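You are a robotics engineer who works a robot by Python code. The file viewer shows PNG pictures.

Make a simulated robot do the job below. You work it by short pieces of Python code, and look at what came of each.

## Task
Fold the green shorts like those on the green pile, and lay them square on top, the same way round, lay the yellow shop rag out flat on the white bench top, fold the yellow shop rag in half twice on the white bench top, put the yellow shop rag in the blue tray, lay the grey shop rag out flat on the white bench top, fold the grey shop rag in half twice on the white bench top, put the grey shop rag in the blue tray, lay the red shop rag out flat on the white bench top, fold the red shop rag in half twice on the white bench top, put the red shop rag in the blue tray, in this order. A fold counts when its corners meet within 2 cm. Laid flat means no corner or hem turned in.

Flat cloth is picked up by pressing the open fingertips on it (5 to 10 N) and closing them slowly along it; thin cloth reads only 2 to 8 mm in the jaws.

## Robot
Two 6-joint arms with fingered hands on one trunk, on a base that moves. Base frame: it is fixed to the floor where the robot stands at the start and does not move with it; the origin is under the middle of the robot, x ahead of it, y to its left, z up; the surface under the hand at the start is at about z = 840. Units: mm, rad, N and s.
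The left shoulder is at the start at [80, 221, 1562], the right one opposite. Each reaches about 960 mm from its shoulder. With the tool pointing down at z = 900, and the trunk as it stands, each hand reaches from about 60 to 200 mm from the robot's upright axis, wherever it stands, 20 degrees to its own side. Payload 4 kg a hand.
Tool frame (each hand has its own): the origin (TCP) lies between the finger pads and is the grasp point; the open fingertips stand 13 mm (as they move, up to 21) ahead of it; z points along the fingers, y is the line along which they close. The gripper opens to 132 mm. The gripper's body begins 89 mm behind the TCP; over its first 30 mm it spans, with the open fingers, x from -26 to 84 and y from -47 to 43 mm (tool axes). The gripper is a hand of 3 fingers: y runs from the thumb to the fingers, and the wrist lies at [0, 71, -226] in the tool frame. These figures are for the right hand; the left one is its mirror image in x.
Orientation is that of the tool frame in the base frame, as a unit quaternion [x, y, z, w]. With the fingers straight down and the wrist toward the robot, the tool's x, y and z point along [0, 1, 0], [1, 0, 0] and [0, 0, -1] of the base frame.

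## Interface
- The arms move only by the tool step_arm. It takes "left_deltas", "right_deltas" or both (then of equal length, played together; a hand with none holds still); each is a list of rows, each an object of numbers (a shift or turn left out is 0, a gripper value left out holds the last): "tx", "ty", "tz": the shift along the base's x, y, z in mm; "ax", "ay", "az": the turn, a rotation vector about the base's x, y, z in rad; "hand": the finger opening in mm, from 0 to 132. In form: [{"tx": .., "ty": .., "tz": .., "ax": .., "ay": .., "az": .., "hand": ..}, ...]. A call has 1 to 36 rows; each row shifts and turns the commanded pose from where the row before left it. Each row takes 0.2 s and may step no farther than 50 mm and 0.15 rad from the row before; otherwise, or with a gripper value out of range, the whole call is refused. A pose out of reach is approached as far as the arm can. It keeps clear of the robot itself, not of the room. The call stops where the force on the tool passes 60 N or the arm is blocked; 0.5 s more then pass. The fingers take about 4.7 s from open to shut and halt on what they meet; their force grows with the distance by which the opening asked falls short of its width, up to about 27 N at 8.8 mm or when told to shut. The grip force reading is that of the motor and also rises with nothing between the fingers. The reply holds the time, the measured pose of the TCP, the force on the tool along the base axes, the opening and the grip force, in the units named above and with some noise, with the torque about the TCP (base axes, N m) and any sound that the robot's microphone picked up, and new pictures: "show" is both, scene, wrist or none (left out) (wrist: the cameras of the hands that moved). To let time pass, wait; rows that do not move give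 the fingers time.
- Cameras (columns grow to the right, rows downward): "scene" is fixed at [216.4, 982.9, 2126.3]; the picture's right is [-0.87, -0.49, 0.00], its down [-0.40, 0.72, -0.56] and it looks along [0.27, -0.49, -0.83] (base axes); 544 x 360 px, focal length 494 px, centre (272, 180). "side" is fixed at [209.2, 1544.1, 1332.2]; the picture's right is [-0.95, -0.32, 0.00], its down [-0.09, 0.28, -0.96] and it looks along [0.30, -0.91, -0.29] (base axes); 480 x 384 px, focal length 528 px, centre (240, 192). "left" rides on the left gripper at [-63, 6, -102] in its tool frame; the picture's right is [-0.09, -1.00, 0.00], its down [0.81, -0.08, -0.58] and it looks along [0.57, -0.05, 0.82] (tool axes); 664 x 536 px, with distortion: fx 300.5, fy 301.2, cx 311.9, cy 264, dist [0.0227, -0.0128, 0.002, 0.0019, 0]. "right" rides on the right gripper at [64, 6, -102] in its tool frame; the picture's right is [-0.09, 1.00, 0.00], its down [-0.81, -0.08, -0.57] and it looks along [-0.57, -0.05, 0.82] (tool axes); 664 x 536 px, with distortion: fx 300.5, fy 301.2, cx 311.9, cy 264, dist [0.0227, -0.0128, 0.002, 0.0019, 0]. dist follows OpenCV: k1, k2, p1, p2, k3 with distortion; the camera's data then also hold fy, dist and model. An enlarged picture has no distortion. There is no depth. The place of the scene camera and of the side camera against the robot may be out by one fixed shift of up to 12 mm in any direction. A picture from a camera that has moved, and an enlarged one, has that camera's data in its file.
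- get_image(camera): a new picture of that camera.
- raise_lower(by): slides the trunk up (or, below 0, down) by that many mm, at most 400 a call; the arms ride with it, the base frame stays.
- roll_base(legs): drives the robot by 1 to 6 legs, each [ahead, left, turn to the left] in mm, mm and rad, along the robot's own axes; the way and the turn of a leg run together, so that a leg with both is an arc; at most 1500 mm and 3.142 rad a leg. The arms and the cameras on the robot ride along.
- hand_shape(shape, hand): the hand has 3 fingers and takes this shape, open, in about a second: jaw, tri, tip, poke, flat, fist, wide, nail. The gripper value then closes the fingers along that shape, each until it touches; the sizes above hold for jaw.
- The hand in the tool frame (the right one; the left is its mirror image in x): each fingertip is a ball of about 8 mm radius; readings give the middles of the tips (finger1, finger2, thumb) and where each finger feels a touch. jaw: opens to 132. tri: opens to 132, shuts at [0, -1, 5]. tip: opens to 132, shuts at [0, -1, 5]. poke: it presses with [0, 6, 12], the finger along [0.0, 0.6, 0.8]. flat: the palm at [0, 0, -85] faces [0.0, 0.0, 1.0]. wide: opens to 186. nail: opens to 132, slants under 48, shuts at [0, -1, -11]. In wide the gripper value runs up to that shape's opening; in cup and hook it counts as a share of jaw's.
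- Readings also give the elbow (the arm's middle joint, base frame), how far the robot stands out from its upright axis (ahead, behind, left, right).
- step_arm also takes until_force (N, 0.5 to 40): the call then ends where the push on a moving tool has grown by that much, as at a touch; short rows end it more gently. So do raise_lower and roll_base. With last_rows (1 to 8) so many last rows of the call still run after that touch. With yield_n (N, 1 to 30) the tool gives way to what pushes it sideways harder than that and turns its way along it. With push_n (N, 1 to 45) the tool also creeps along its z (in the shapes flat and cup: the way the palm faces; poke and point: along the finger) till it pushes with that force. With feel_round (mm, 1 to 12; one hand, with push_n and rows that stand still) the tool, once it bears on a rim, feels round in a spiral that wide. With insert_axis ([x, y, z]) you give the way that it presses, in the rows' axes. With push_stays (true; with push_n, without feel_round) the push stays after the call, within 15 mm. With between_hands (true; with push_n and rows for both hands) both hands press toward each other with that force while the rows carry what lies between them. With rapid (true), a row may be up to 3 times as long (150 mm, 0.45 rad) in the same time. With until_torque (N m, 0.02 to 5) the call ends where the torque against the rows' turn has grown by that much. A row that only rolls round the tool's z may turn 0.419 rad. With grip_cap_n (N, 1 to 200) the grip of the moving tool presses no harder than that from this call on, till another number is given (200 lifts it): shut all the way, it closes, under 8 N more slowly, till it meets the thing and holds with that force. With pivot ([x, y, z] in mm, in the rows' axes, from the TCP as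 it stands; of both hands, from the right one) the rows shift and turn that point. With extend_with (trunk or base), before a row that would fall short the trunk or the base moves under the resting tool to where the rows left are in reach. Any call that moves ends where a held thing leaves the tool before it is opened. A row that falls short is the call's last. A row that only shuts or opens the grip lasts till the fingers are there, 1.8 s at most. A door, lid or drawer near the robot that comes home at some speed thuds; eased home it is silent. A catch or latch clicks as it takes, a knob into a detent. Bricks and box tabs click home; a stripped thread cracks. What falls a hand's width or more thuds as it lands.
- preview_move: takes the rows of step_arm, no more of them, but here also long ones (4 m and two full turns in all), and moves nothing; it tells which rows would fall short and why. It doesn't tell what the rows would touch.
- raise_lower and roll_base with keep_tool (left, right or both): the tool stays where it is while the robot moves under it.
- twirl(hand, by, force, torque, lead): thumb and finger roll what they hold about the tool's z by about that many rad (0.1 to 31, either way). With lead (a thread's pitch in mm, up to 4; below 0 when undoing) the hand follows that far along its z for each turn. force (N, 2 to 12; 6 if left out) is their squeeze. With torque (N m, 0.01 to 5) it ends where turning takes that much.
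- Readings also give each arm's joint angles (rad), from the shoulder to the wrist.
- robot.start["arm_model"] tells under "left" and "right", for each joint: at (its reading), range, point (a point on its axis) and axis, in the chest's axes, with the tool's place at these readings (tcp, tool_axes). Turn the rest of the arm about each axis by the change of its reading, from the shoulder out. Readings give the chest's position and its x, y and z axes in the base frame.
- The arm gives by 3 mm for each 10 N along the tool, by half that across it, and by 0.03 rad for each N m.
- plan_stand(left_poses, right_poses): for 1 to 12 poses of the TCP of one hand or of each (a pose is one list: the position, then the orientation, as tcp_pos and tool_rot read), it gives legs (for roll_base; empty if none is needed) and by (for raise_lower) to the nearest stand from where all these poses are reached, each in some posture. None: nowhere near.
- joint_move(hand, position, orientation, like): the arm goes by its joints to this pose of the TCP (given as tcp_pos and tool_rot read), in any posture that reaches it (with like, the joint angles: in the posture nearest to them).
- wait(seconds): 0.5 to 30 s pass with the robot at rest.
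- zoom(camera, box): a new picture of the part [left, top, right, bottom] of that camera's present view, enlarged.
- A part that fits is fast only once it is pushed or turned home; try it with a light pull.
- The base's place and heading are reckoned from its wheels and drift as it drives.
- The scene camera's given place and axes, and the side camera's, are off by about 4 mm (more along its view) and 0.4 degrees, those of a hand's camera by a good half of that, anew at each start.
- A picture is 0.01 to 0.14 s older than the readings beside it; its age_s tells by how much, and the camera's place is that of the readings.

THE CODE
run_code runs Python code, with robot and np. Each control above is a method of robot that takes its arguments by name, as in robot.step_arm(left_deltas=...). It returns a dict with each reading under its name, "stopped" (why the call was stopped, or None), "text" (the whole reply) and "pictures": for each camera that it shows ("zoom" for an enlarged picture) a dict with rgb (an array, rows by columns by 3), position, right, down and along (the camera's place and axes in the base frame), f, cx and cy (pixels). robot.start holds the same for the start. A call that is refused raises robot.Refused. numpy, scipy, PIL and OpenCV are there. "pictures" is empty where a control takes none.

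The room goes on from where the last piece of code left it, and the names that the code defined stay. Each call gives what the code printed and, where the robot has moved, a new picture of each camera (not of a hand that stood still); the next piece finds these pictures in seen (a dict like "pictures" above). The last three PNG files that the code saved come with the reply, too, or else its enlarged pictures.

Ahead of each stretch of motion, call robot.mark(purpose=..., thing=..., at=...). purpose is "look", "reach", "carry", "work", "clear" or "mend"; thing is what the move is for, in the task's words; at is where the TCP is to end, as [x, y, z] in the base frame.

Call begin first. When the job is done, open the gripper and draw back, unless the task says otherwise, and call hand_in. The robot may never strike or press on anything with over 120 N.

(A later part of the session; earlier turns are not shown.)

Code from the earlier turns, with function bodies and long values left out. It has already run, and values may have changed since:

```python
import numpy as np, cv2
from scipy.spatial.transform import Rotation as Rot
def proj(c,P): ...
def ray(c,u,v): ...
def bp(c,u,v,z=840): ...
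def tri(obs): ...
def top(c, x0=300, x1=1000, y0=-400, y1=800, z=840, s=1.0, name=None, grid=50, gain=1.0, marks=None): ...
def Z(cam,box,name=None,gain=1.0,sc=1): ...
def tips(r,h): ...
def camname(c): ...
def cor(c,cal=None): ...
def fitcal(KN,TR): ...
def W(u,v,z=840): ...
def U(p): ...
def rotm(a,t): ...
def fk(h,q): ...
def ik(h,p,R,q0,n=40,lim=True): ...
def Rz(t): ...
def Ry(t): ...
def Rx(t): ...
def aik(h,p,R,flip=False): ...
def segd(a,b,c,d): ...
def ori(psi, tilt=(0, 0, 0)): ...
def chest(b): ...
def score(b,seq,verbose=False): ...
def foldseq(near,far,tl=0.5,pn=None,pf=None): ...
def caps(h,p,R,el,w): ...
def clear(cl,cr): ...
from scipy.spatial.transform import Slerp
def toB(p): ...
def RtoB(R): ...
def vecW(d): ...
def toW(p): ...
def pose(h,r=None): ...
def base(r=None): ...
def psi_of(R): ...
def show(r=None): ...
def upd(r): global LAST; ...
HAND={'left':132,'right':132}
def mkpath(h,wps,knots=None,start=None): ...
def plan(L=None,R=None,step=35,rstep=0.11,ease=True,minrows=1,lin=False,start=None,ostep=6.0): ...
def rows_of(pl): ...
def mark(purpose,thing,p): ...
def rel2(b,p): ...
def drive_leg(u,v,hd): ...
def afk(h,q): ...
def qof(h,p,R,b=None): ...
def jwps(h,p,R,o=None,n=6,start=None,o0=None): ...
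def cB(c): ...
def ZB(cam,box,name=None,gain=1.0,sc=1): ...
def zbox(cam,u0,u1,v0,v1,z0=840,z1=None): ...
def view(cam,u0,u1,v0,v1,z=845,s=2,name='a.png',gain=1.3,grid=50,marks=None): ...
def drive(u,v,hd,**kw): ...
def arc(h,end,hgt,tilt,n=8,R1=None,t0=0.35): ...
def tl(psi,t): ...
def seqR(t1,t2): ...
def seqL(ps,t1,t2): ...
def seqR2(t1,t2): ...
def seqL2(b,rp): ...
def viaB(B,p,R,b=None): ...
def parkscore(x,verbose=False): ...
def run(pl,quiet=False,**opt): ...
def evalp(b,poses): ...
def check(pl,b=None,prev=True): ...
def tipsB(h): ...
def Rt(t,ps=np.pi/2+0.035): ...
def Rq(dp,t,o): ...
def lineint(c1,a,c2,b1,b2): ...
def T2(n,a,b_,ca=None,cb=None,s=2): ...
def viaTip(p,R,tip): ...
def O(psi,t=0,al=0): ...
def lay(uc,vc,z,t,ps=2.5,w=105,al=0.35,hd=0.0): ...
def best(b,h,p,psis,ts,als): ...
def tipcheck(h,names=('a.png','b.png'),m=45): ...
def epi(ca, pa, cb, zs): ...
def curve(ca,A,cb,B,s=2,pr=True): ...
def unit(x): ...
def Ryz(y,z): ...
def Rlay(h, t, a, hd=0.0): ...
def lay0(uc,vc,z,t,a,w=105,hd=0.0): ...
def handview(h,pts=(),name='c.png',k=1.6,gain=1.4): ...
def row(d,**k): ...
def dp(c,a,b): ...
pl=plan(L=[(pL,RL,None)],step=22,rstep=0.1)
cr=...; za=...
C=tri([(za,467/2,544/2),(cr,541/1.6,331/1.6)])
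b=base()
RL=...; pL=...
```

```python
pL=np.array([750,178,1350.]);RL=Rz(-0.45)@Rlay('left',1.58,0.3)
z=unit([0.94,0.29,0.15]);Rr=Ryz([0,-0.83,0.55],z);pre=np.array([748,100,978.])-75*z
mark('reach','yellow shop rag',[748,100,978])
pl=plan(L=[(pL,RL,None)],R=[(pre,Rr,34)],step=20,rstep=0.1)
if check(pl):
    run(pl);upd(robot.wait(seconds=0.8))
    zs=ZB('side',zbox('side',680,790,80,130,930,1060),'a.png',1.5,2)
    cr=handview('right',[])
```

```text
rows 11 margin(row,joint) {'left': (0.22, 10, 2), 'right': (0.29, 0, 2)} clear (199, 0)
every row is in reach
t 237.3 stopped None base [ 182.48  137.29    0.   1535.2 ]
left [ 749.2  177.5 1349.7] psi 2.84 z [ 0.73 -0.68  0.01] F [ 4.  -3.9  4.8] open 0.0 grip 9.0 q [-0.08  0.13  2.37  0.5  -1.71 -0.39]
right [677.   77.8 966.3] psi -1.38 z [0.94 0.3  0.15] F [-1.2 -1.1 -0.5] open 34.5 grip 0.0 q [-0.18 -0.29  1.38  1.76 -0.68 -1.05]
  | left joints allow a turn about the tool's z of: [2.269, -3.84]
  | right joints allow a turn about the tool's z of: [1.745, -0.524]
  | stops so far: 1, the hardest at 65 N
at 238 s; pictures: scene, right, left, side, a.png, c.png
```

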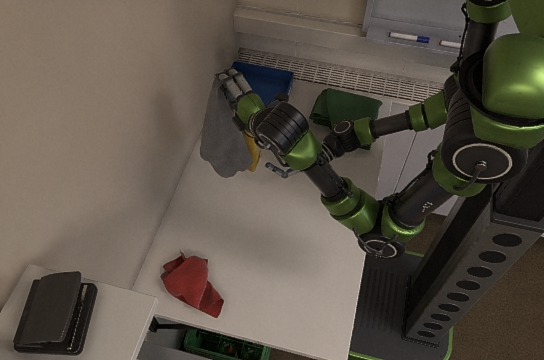

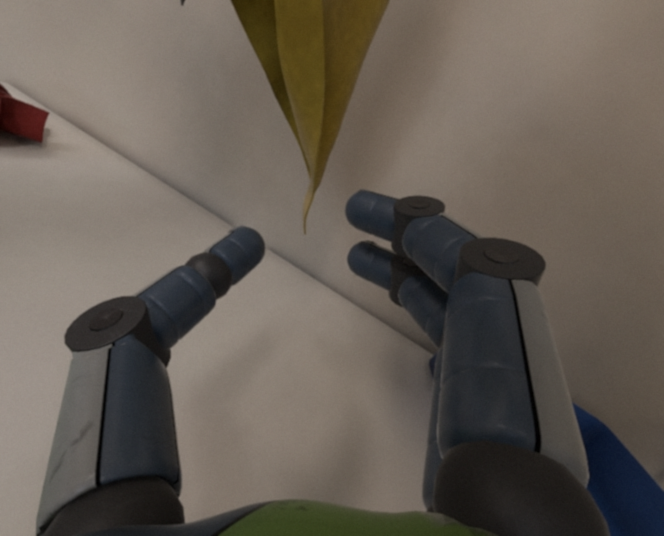

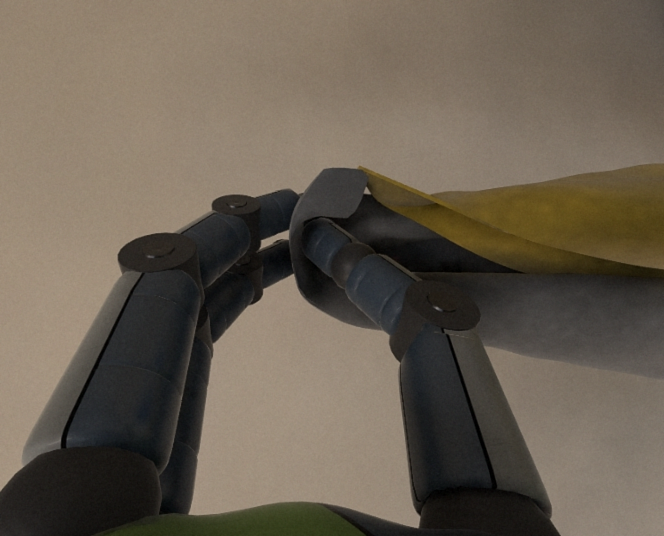

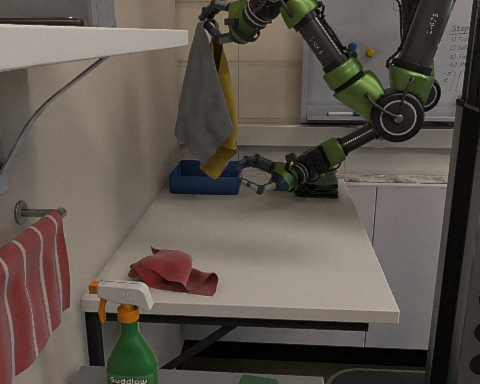

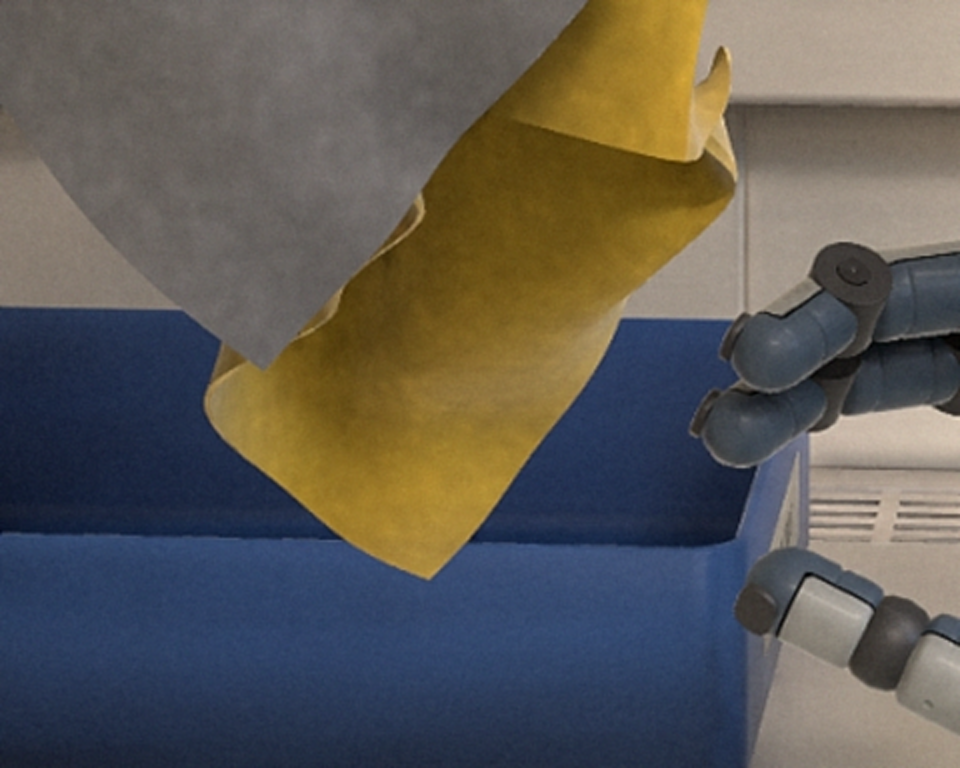

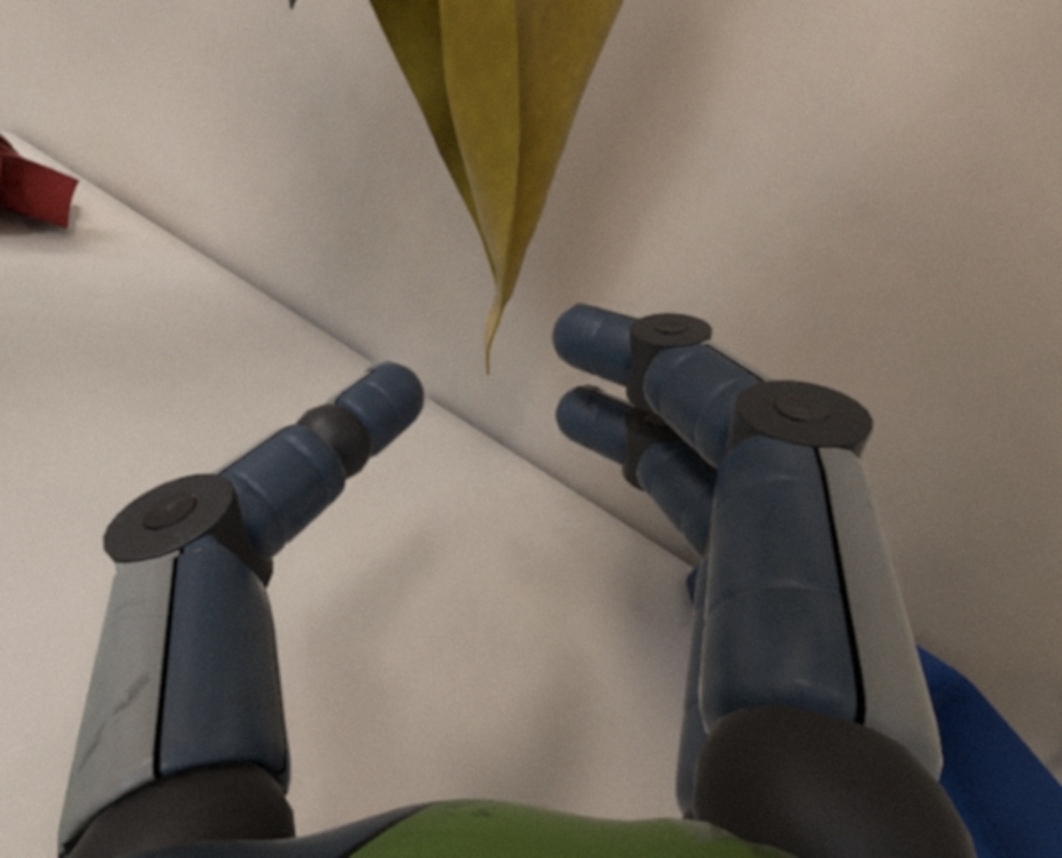

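```python
C,e_=tri([(zs,430/2,578/2),(cr,488/1.6,374/1.6)]);print(C,e_)
p0,Rr0=pose('right')
def onplane(c,px,py,P,nrm):
    d=ray(c,px,py);t=((P-c['position'])@nrm)/(d@nrm);return c['position']+t*d
e1=unit(onplane(zs,530/2,460/2,C,Rr[:,1])-C);e2=unit(onplane(zs,310/2,510/2,C,Rr[:,1])-C)
dg=unit(e1+e2);print(e1,e2,np.degrees(np.arccos(e1@e2)),'diag in tool',Rr.T@dg)
Gp=C+26*dg+1.0*Rr[:,1];G=Gp-4.5*Rr[:,2];print(G,Rr.T@(G-p0))
mark('reach','yellow shop rag',G)
pl=plan(R=[(G-35*Rr[:,2]-4*Rr[:,0],Rr,30),(G,Rr,20)],step=22)
if check(pl):
    run(pl,quiet=True)
    r=upd(robot.step_arm(right_deltas=[{'hand':0},{},{}],grip_cap_n=7));HAND['right']=0;show();print(r['right_fingertips'])
    zs=ZB('side',zbox('side',680,790,80,130,930,1060),'a.png',1.5,2)
    cr=handview('right',[])
```

```text
[747.7  86.7 949.4] [1.3, 1.3]
[-0.5144553   0.44033627  0.73582587] [0.62093811 0.53712813 0.57090213] 70.29626374300119 diag in tool [ 0.93442766 -0.          0.35615298]
[745.29486941 100.13188299 970.0811525 ] [-5.16339051 -4.95792276 71.61322449]
rows 6 margin(row,joint) {'right': (0.53, 0, 1)} clear (292, 0)
every row is in reach
t 242.1 stopped None base [ 182.91  137.39    0.   1535.2 ]
left [ 749.3  177.6 1349.4] psi 2.84 z [ 0.73 -0.68  0.01] F [ 3.8 -4.6  5.2] open 0.0 grip 9.6 q [-0.08  0.13  2.37  0.5  -1.71 -0.39]
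right [745.9  99.9 970.1] psi -1.38 z [0.94 0.3  0.15] F [-1.9 -1.2 -0.5] open 0.0 grip 7.0 q [-0.21 -0.11  1.24  1.73 -0.64 -1.  ]
  | right joints allow a turn about the tool's z of: [1.571, -0.524]
  | stops so far: 1, the hardest at 65 N
[[12.0, 6.1, 5.9], [-11.9, 6.2, 6.1], [-0.7, -6.6, 4.7]]
at 243 s; pictures: scene, right, side, a.png, c.png
```

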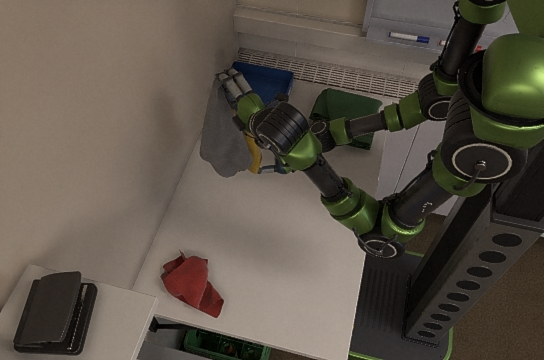

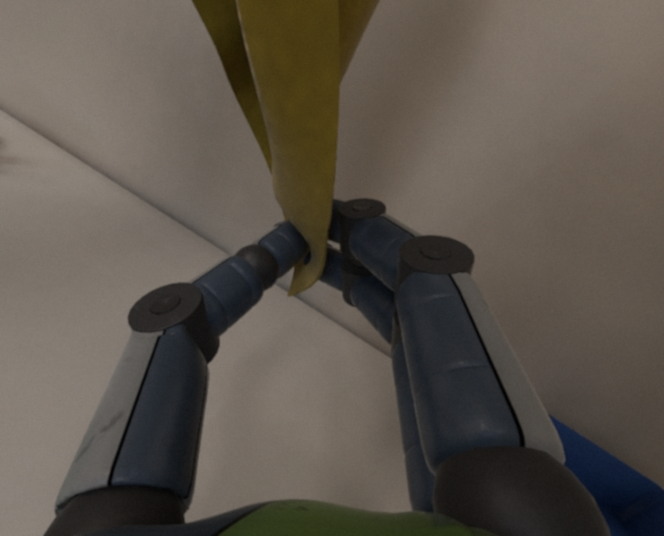

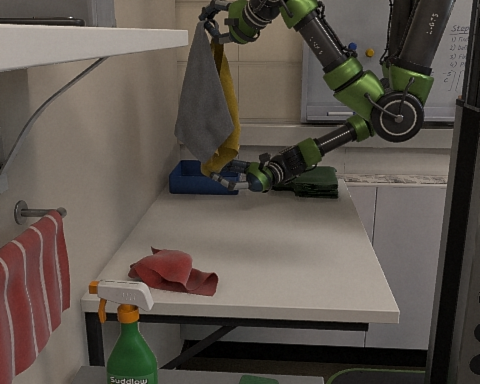

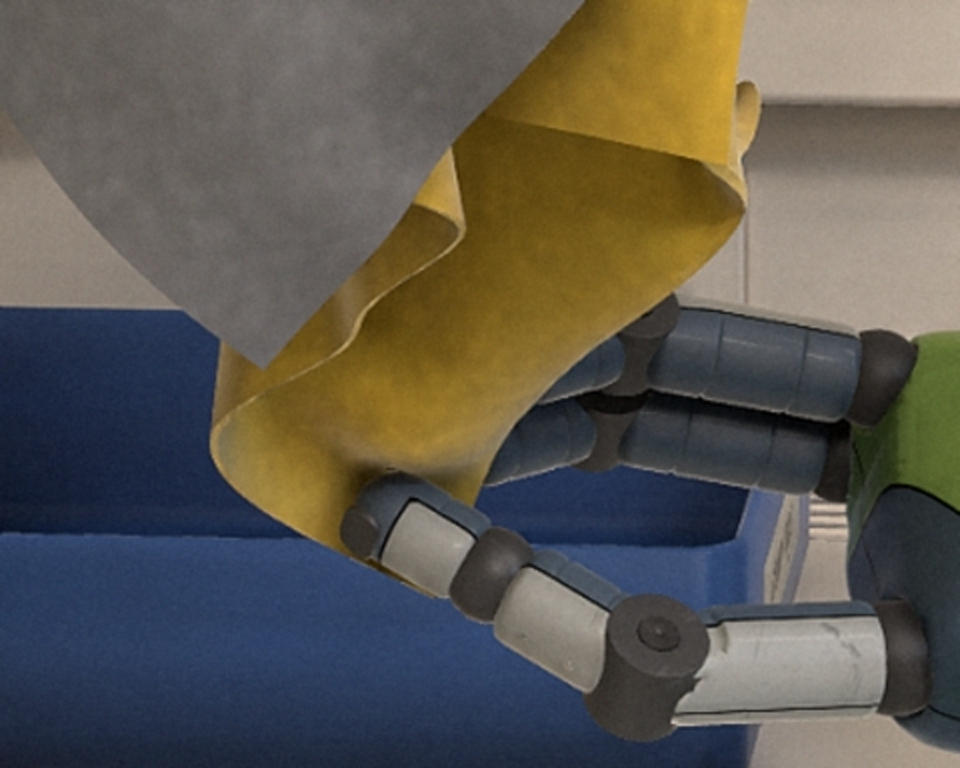

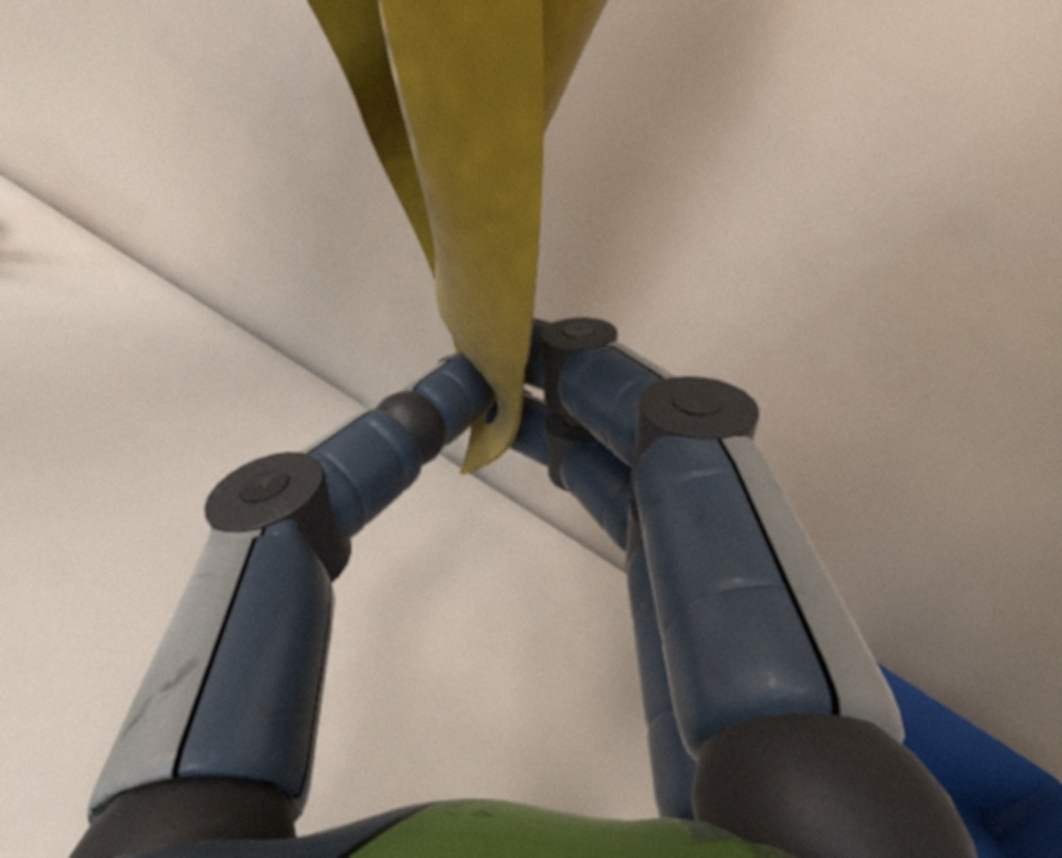

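```python
pR=np.array([715,35,1165.]);RR=Rlay('right',1.35,0.0)
pL=np.array([790,235,915.]);RL=Rz(-0.3)@Rlay('left',1.0,0.2)
mark('carry','grey shop rag',pL)
p0,R0l=pose('left');q0,R0r=pose('right')
sl=Slerp([0,1],Rot.from_matrix([R0l,RL]));sr=Slerp([0,1],Rot.from_matrix([R0r,RR]))
Lw=[(np.array([815,255,1270.]),sl(0.2).as_matrix(),None),(np.array([850,290,1150.]),sl(0.5).as_matrix(),None),(np.array([840,285,1010.]),sl(0.8).as_matrix(),None),(pL,RL,None)]
Rw=[(np.array([735,60,1000.]),sr(0.25).as_matrix(),None),(np.array([722,25,1055.]),sr(0.55).as_matrix(),None),(np.array([716,25,1120.]),sr(0.8).as_matrix(),None),(pR,RR,None)]
pl=plan(L=Lw,R=Rw,step=32,rstep=0.12)
print(np.linalg.norm(pl['left'][0]-pl['right'][0],axis=1).round())
if check(pl):
    run(pl)
    za=ZB('side',zbox('side',620,920,0,300,840,1190),'a.png',1.4,2)
    zb=ZB('scene',zbox('scene',620,920,-20,360,840,1190),'b.png',1.4,2)
```

```text
[387. 383. 376. 365. 355. 345. 335. 327. 321. 314. 304. 296. 294. 298.
 307. 315. 320. 323. 327. 329.]
rows 19 margin(row,joint) {'left': (0.22, 0, 2), 'right': (0.31, 19, 2)} clear (174, 19)
every row is in reach
t 248.0 stopped None base [ 182.82  137.41    0.   1535.2 ]
left [789.9 235.4 914.3] psi -0.3 z [ 0.73 -0.44 -0.53] F [ 2.8 -3.7  6.1] open 0.0 grip 9.1 q [-0.09  0.07  1.4   0.22 -1.23 -0.41]
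right [ 714.6   35.  1164.6] psi 0.0 z [ 0.98  0.   -0.22] F [-0.4  0.6 -0.3] open 0.0 grip 6.9 q [-0.45 -0.23  2.27 -0.27 -1.44  0.4 ]
  | left joints allow a turn about the tool's z of: [2.094, -3.316]
  | right joints allow a turn about the tool's z of: [2.094, -3.491]
  | stops so far: 1, the hardest at 65 N
at 249 s; pictures: scene, right, left, side, a.png, b.png
```

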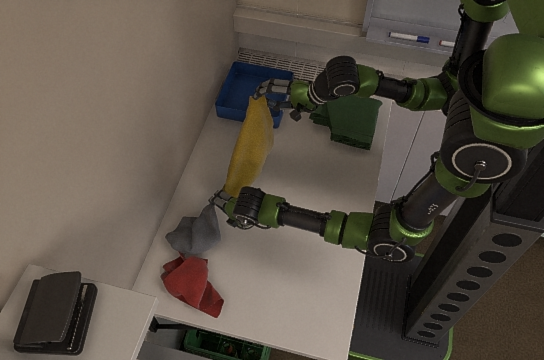

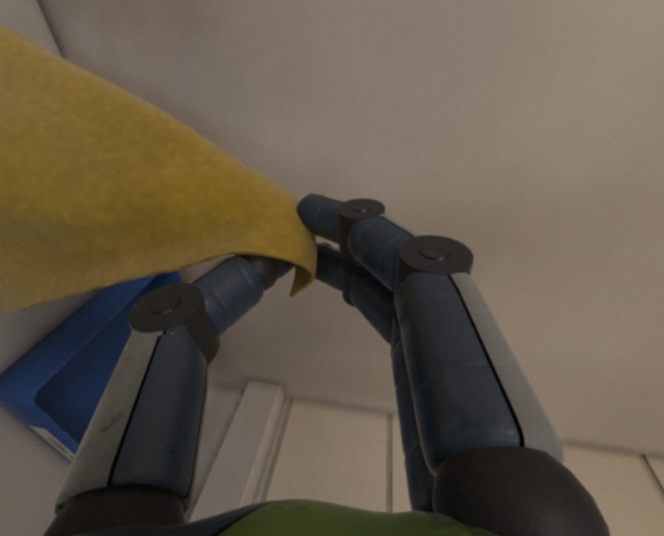

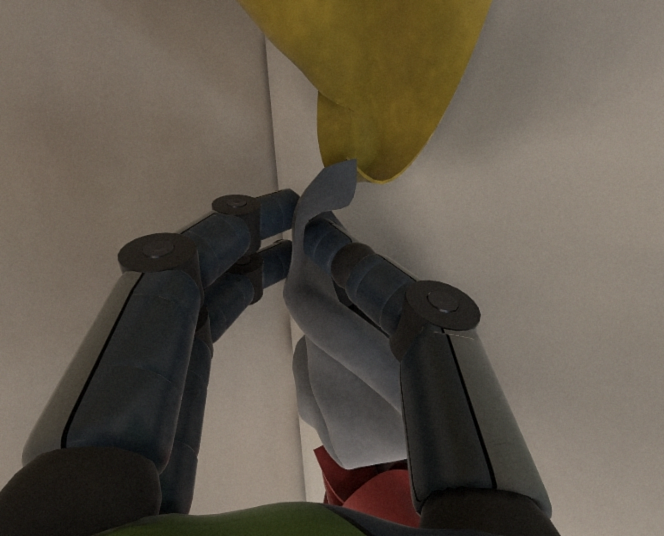

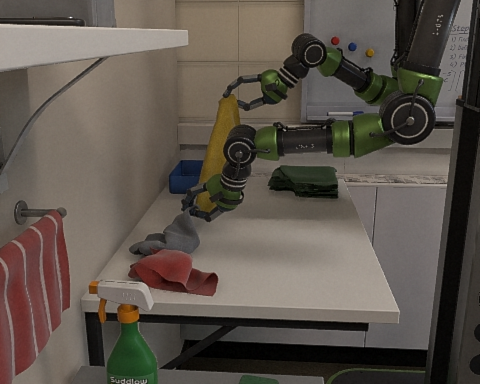

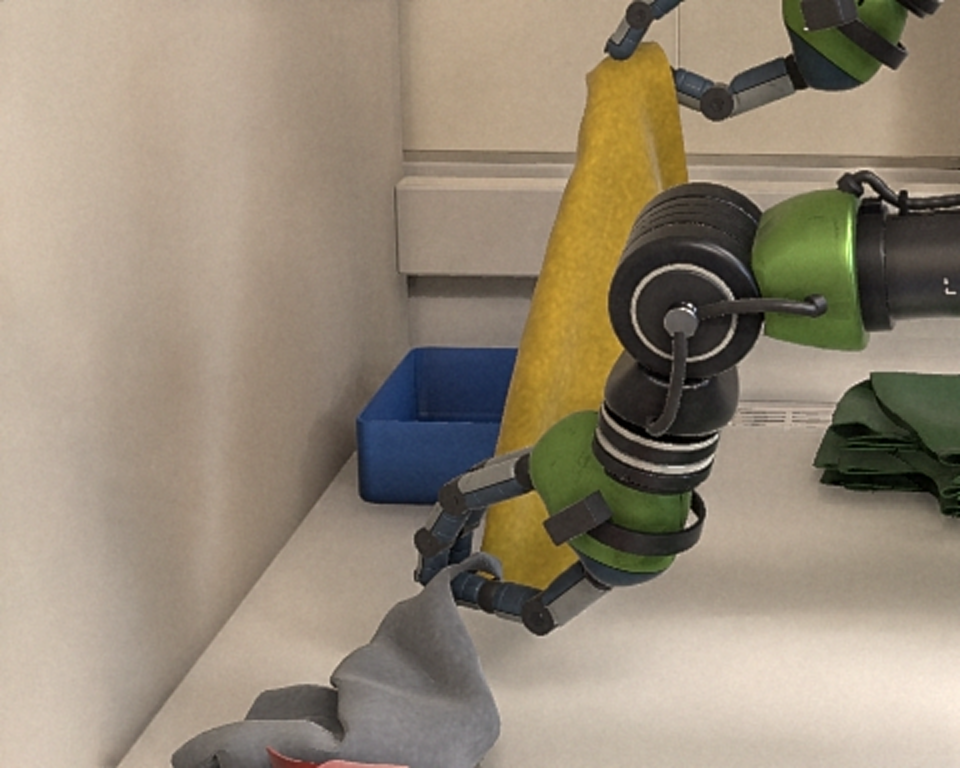

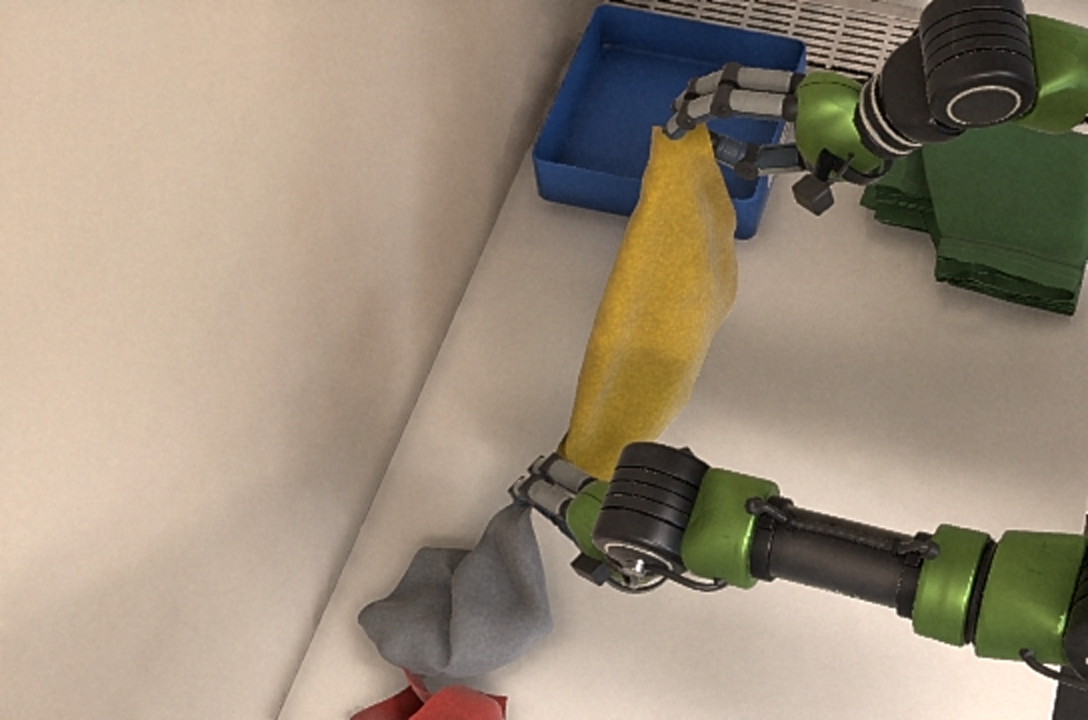

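```python
p0,R0l=pose('left')
pL=np.array([610,250,1000.]);RL=Ryz([0.3,0.95,0],[0.85,-0.3,-0.45])
pR=np.array([735,110,1225.]);RR=Rlay('right',1.45,0.0)
mark('clear','grey shop rag',pL)
r=upd(robot.step_arm(left_deltas=[{'hand':28}]));HAND['left']=28
q0,R0r=pose('right');sl=Slerp([0,1],Rot.from_matrix([R0l,RL]))
pl=plan(L=[(p0+np.array([-45,22,8]),R0l,34),(np.array([680,265,955.]),sl(0.4).as_matrix(),36),(pL,RL,36)],R=[(q0+[1,3,3],R0r,None),(q0+(pR-q0)*0.45,RR,None),(pR,RR,None)],step=30,rstep=0.13)
if check(pl):
    run(pl);upd(robot.wait(seconds=0.6))
    za=ZB('side',zbox('side',620,880,60,240,840,1240),'a.png',1.4,2)
    zb=ZB('scene',zbox('scene',620,880,40,300,840,1240),'b.png',1.4,2)
    cl=handview('left',[])
```

```text
rows 16 margin(row,joint) {'left': (0.11, 15, 2), 'right': (0.31, 3, 2)} clear (141, 16)
every row is in reach
t 254.4 stopped None base [ 181.78  137.78    0.   1535.2 ]
left [ 608.9  249.  1001.1] psi 1.23 z [ 0.84 -0.3  -0.45] F [ 3.2 -1.6  0.7] open 34.7 grip 0.0 q [ 0.14 -0.51  1.94  1.26 -1.2   0.3 ]
right [ 734.6  110.  1225.4] psi 0.04 z [ 0.99 -0.01 -0.12] F [-0.3  0.2 -0.1] open 0.0 grip 7.1 q [-0.65 -0.05  2.22 -0.43 -1.54  0.52]
  | left joints allow a turn about the tool's z of: [4.363, -1.396]
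  | right joints allow a turn about the tool's z of: [1.92, -3.84]
  | stops so far: 1, the hardest at 65 N
at 255 s; pictures: scene, right, left, side, a.png, b.png, c.png
```

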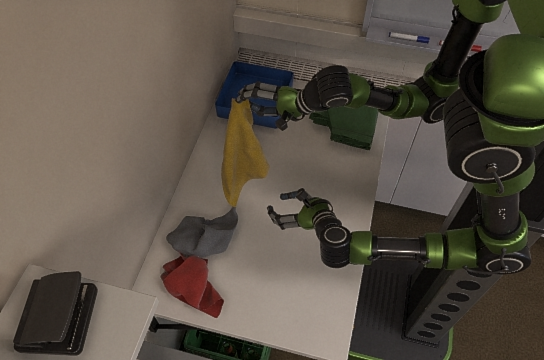

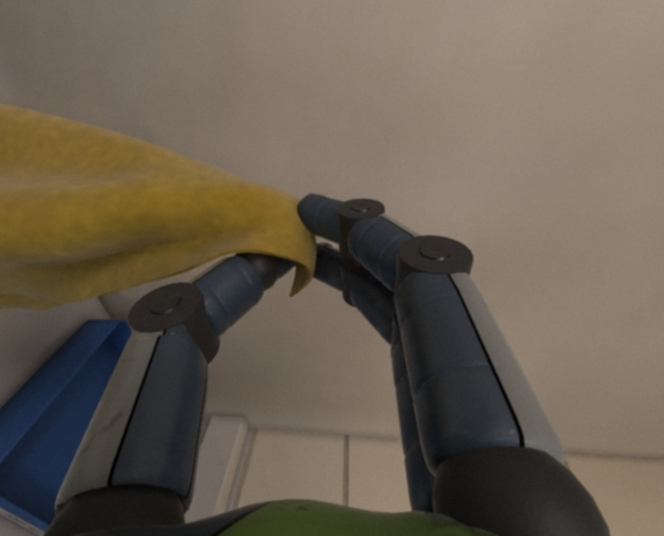

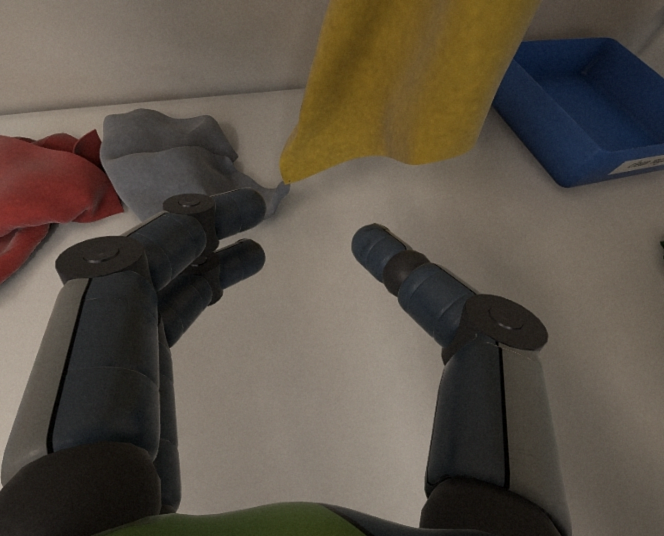

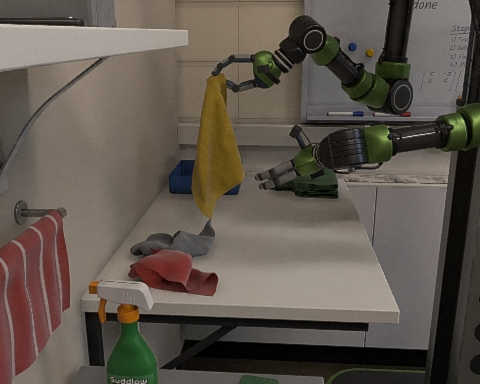

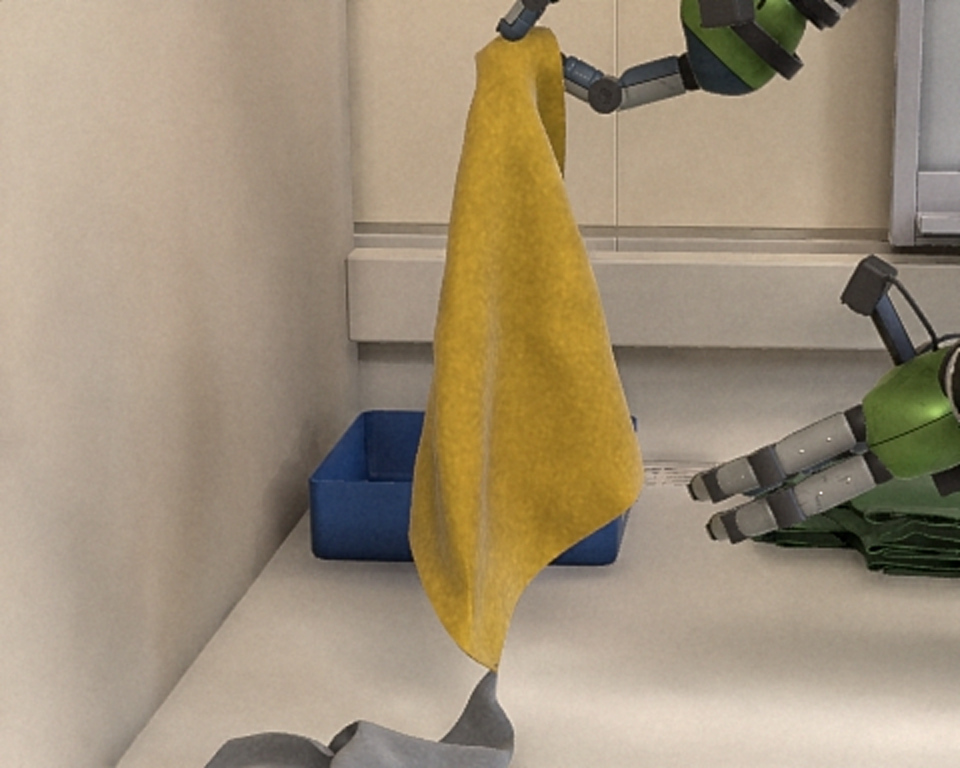

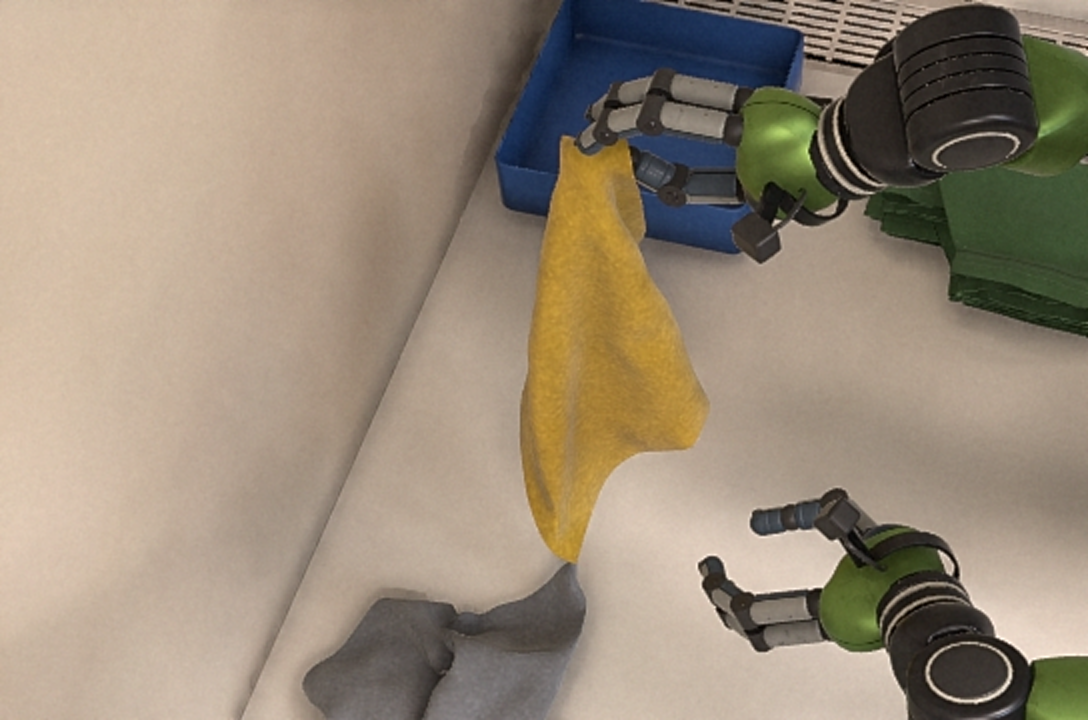

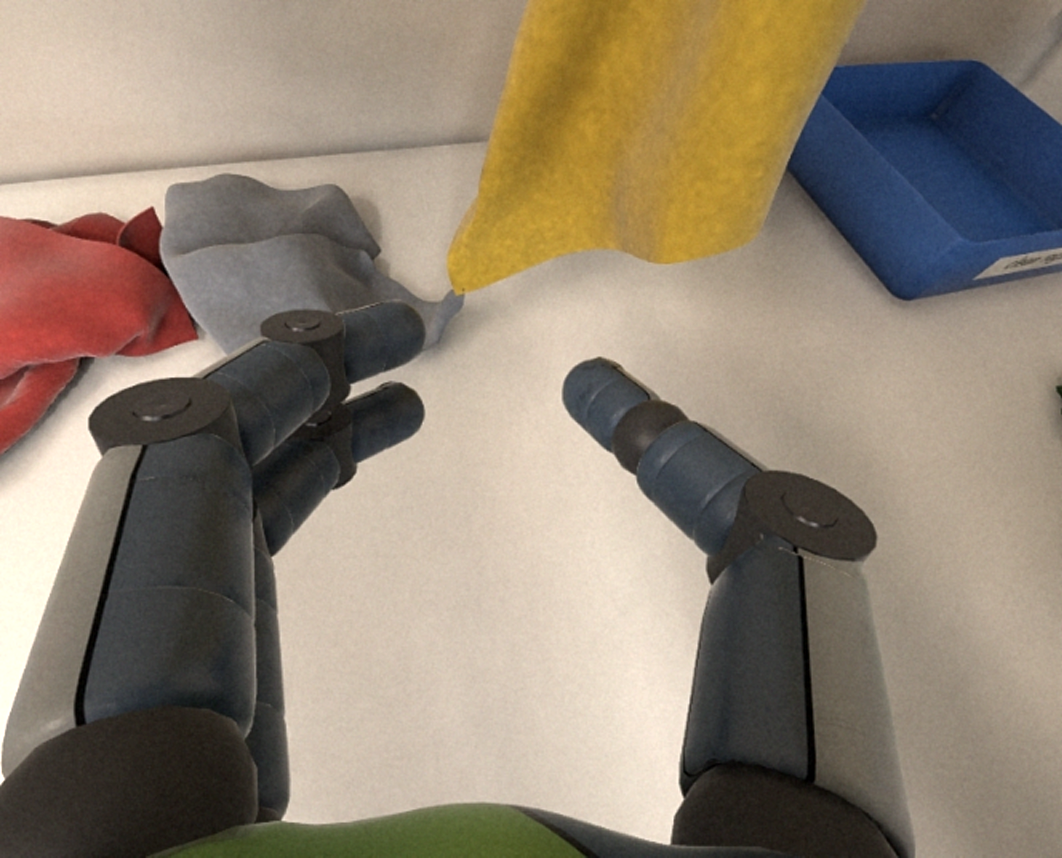

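```python
b=base();pLn=pose('left')
for p in [(740,110,1230),(790,60,1230),(740,30,1230),(800,130,1230)]:
  for yaw in (-0.6,-0.9,-1.2,-1.5):
    res=[]
    for t in (1.0,1.25,1.5):
      for roll in (-0.8,-0.4,0,0.4):
        R_=Rz(yaw)@O(0,t,0)@Rz(roll)
        o,cl=evalp(b,{'left':pLn,'right':(np.array(p,float),R_)})
        res.append((round(min(float(o['right'][1]),cl/200),2),t,roll,o['right'][0].round(2).tolist()))
    print(p,yaw,max(res),[r[:3] for r in res if r[1]==1.5])
print((O(0,1.5,0)@Rz(-0.8)).round(2))
```

```text
(740, 110, 1230) -0.6 (0.43, 1.5, 0.4, [-0.8, 0.16, 1.94, -0.73, -1.58, 1.39]) [(-0.11, 1.5, -0.8), (0.0, 1.5, -0.4), (0.19, 1.5, 0), (0.43, 1.5, 0.4)]
(740, 110, 1230) -0.9 (0.27, 1.5, 0.4, [-0.82, 0.32, 1.71, -0.87, -1.73, 1.64]) [(-0.31, 1.5, -0.8), (-0.16, 1.5, -0.4), (0.04, 1.5, 0), (0.27, 1.5, 0.4)]
(740, 110, 1230) -1.2 (0.13, 1.5, 0.4, [-0.8, 0.49, 1.45, -0.92, -1.87, 1.87]) [(-0.45, 1.5, -0.8), (-0.28, 1.5, -0.4), (-0.08, 1.5, 0), (0.13, 1.5, 0.4)]
(740, 110, 1230) -1.5 (0.02, 1.5, 0.4, [-0.75, 0.67, 1.15, -0.91, -1.99, 2.14]) [(-0.45, 1.5, -0.8), (-0.33, 1.5, -0.4), (-0.16, 1.5, 0), (0.02, 1.5, 0.4)]
(790, 60, 1230) -0.6 (0.53, 1.5, 0.4, [-0.63, 0.17, 1.92, -0.64, -1.48, 1.28]) [(0.01, 1.5, -0.8), (0.12, 1.5, -0.4), (0.29, 1.5, 0), (0.53, 1.5, 0.4)]
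(790, 60, 1230) -0.9 (0.37, 1.5, 0.4, [-0.67, 0.32, 1.7, -0.81, -1.63, 1.55]) [(-0.2, 1.5, -0.8), (-0.06, 1.5, -0.4), (0.14, 1.5, 0), (0.37, 1.5, 0.4)]
(790, 60, 1230) -1.2 (0.23, 1.5, 0.4, [-0.67, 0.5, 1.43, -0.89, -1.77, 1.8]) [(-0.34, 1.5, -0.8), (-0.18, 1.5, -0.4), (0.01, 1.5, 0), (0.23, 1.5, 0.4)]
(790, 60, 1230) -1.5 (0.12, 1.5, 0.4, [-0.63, 0.69, 1.11, -0.9, -1.89, 2.08]) [(-0.3, 1.5, -0.8), (-0.23, 1.5, -0.4), (-0.07, 1.5, 0), (0.12, 1.5, 0.4)]
(740, 30, 1230) -0.6 (0.46, 1.5, 0.4, [-0.64, 0.02, 2.1, -0.65, -1.51, 1.27]) [(-0.03, 1.5, -0.8), (0.07, 1.5, -0.4), (0.25, 1.5, 0), (0.46, 1.5, 0.4)]
(740, 30, 1230) -0.9 (0.32, 1.5, 0.4, [-0.69, 0.18, 1.9, -0.82, -1.69, 1.52]) [(-0.25, 1.5, -0.8), (-0.11, 1.5, -0.4), (0.08, 1.5, 0), (0.32, 1.5, 0.4)]
(740, 30, 1230) -1.2 (0.17, 1.5, 0.4, [-0.68, 0.35, 1.67, -0.92, -1.84, 1.74]) [(-0.42, 1.5, -0.8), (-0.26, 1.5, -0.4), (-0.06, 1.5, 0), (0.17, 1.5, 0.4)]
(740, 30, 1230) -1.5 (0.03, 1.5, 0.4, [-0.64, 0.51, 1.41, -0.94, -1.97, 1.97]) [(-0.54, 1.5, -0.8), (-0.37, 1.5, -0.4), (-0.18, 1.5, 0), (0.03, 1.5, 0.4)]
(800, 130, 1230) -0.6 (0.51, 1.5, 0.4, [-0.74, 0.3, 1.75, -0.7, -1.5, 1.39]) [(-0.03, 1.5, -0.8), (0.09, 1.5, -0.4), (0.27, 1.5, 0), (0.51, 1.5, 0.4)]
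(800, 130, 1230) -0.9 (0.36, 1.5, 0.4, [-0.76, 0.46, 1.49, -0.84, -1.64, 1.66]) [(-0.21, 1.5, -0.8), (-0.06, 1.5, -0.4), (0.14, 1.5, 0), (0.36, 1.5, 0.4)]
(800, 130, 1230) -1.2 (0.24, 1.5, 0.4, [-0.75, 0.65, 1.17, -0.89, -1.77, 1.94]) [(-0.24, 1.5, -0.8), (-0.13, 1.5, -0.4), (0.04, 1.5, 0), (0.24, 1.5, 0.4)]
(800, 130, 1230) -1.5 (0.17, 1.5, 0.4, [-0.71, 0.9, 0.72, -0.85, -1.83, 2.27]) [(-0.44, 1.5, -0.8), (-0.2, 1.5, -0.4), (0.04, 1.5, 0), (0.17, 1.5, 0.4)]
[[-0.05  0.05  1.  ]
 [ 0.7   0.72  0.  ]
 [-0.72  0.69 -0.07]]
at 255 s; pictures: none, as the robot has not moved
```

```python
pR=np.array([785,110,1232.]);RR=Rz(-1.3)@O(0,1.45,0)@Rz(0.7)
pL=np.array([620,190,1000.]);RL=Ryz([0.1,0.99,0],[0.9,-0.08,-0.42])
mark('work','yellow shop rag',pR)
pl=plan(R=[(pR,RR,None)],L=[(pL,RL,36)],step=30,rstep=0.12)
if check(pl):
    run(pl);upd(robot.wait(seconds=0.8))
    za=ZB('side',zbox('side',660,880,60,240,840,1240),'a.png',1.4,2)
    zb=ZB('scene',zbox('scene',660,880,40,300,840,1240),'b.png',1.4,2)
    cl=handview('left',[])
```

```text
rows 15 margin(row,joint) {'left': (0.12, 0, 2), 'right': (0.31, 15, 4)} clear (90, 12)
every row is in reach
t 258.7 stopped None base [ 182.66  138.79    0.   1535.2 ]
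left [619.9 190.8 999.6] psi 1.48 z [ 0.9  -0.08 -0.42] F [ 2.6 -1.   0.2] open 34.7 grip 0.0 q [-0.47 -0.52  1.92  1.1  -0.39  0.67]
right [ 784.8  111.  1231.5] psi -2.73 z [ 0.27 -0.96 -0.12] F [-2.8  0.8  1.8] open 0.0 grip 6.6 q [-0.75  0.58  1.31 -0.96 -1.71  2.18]
  | left joints allow a turn about the tool's z of: [5.411, -0.175]
  | right joints allow a turn about the tool's z of: [0.873, -0.524]
  | stops so far: 1, the hardest at 65 N
at 260 s; pictures: scene, right, left, side, a.png, b.png, c.png
```

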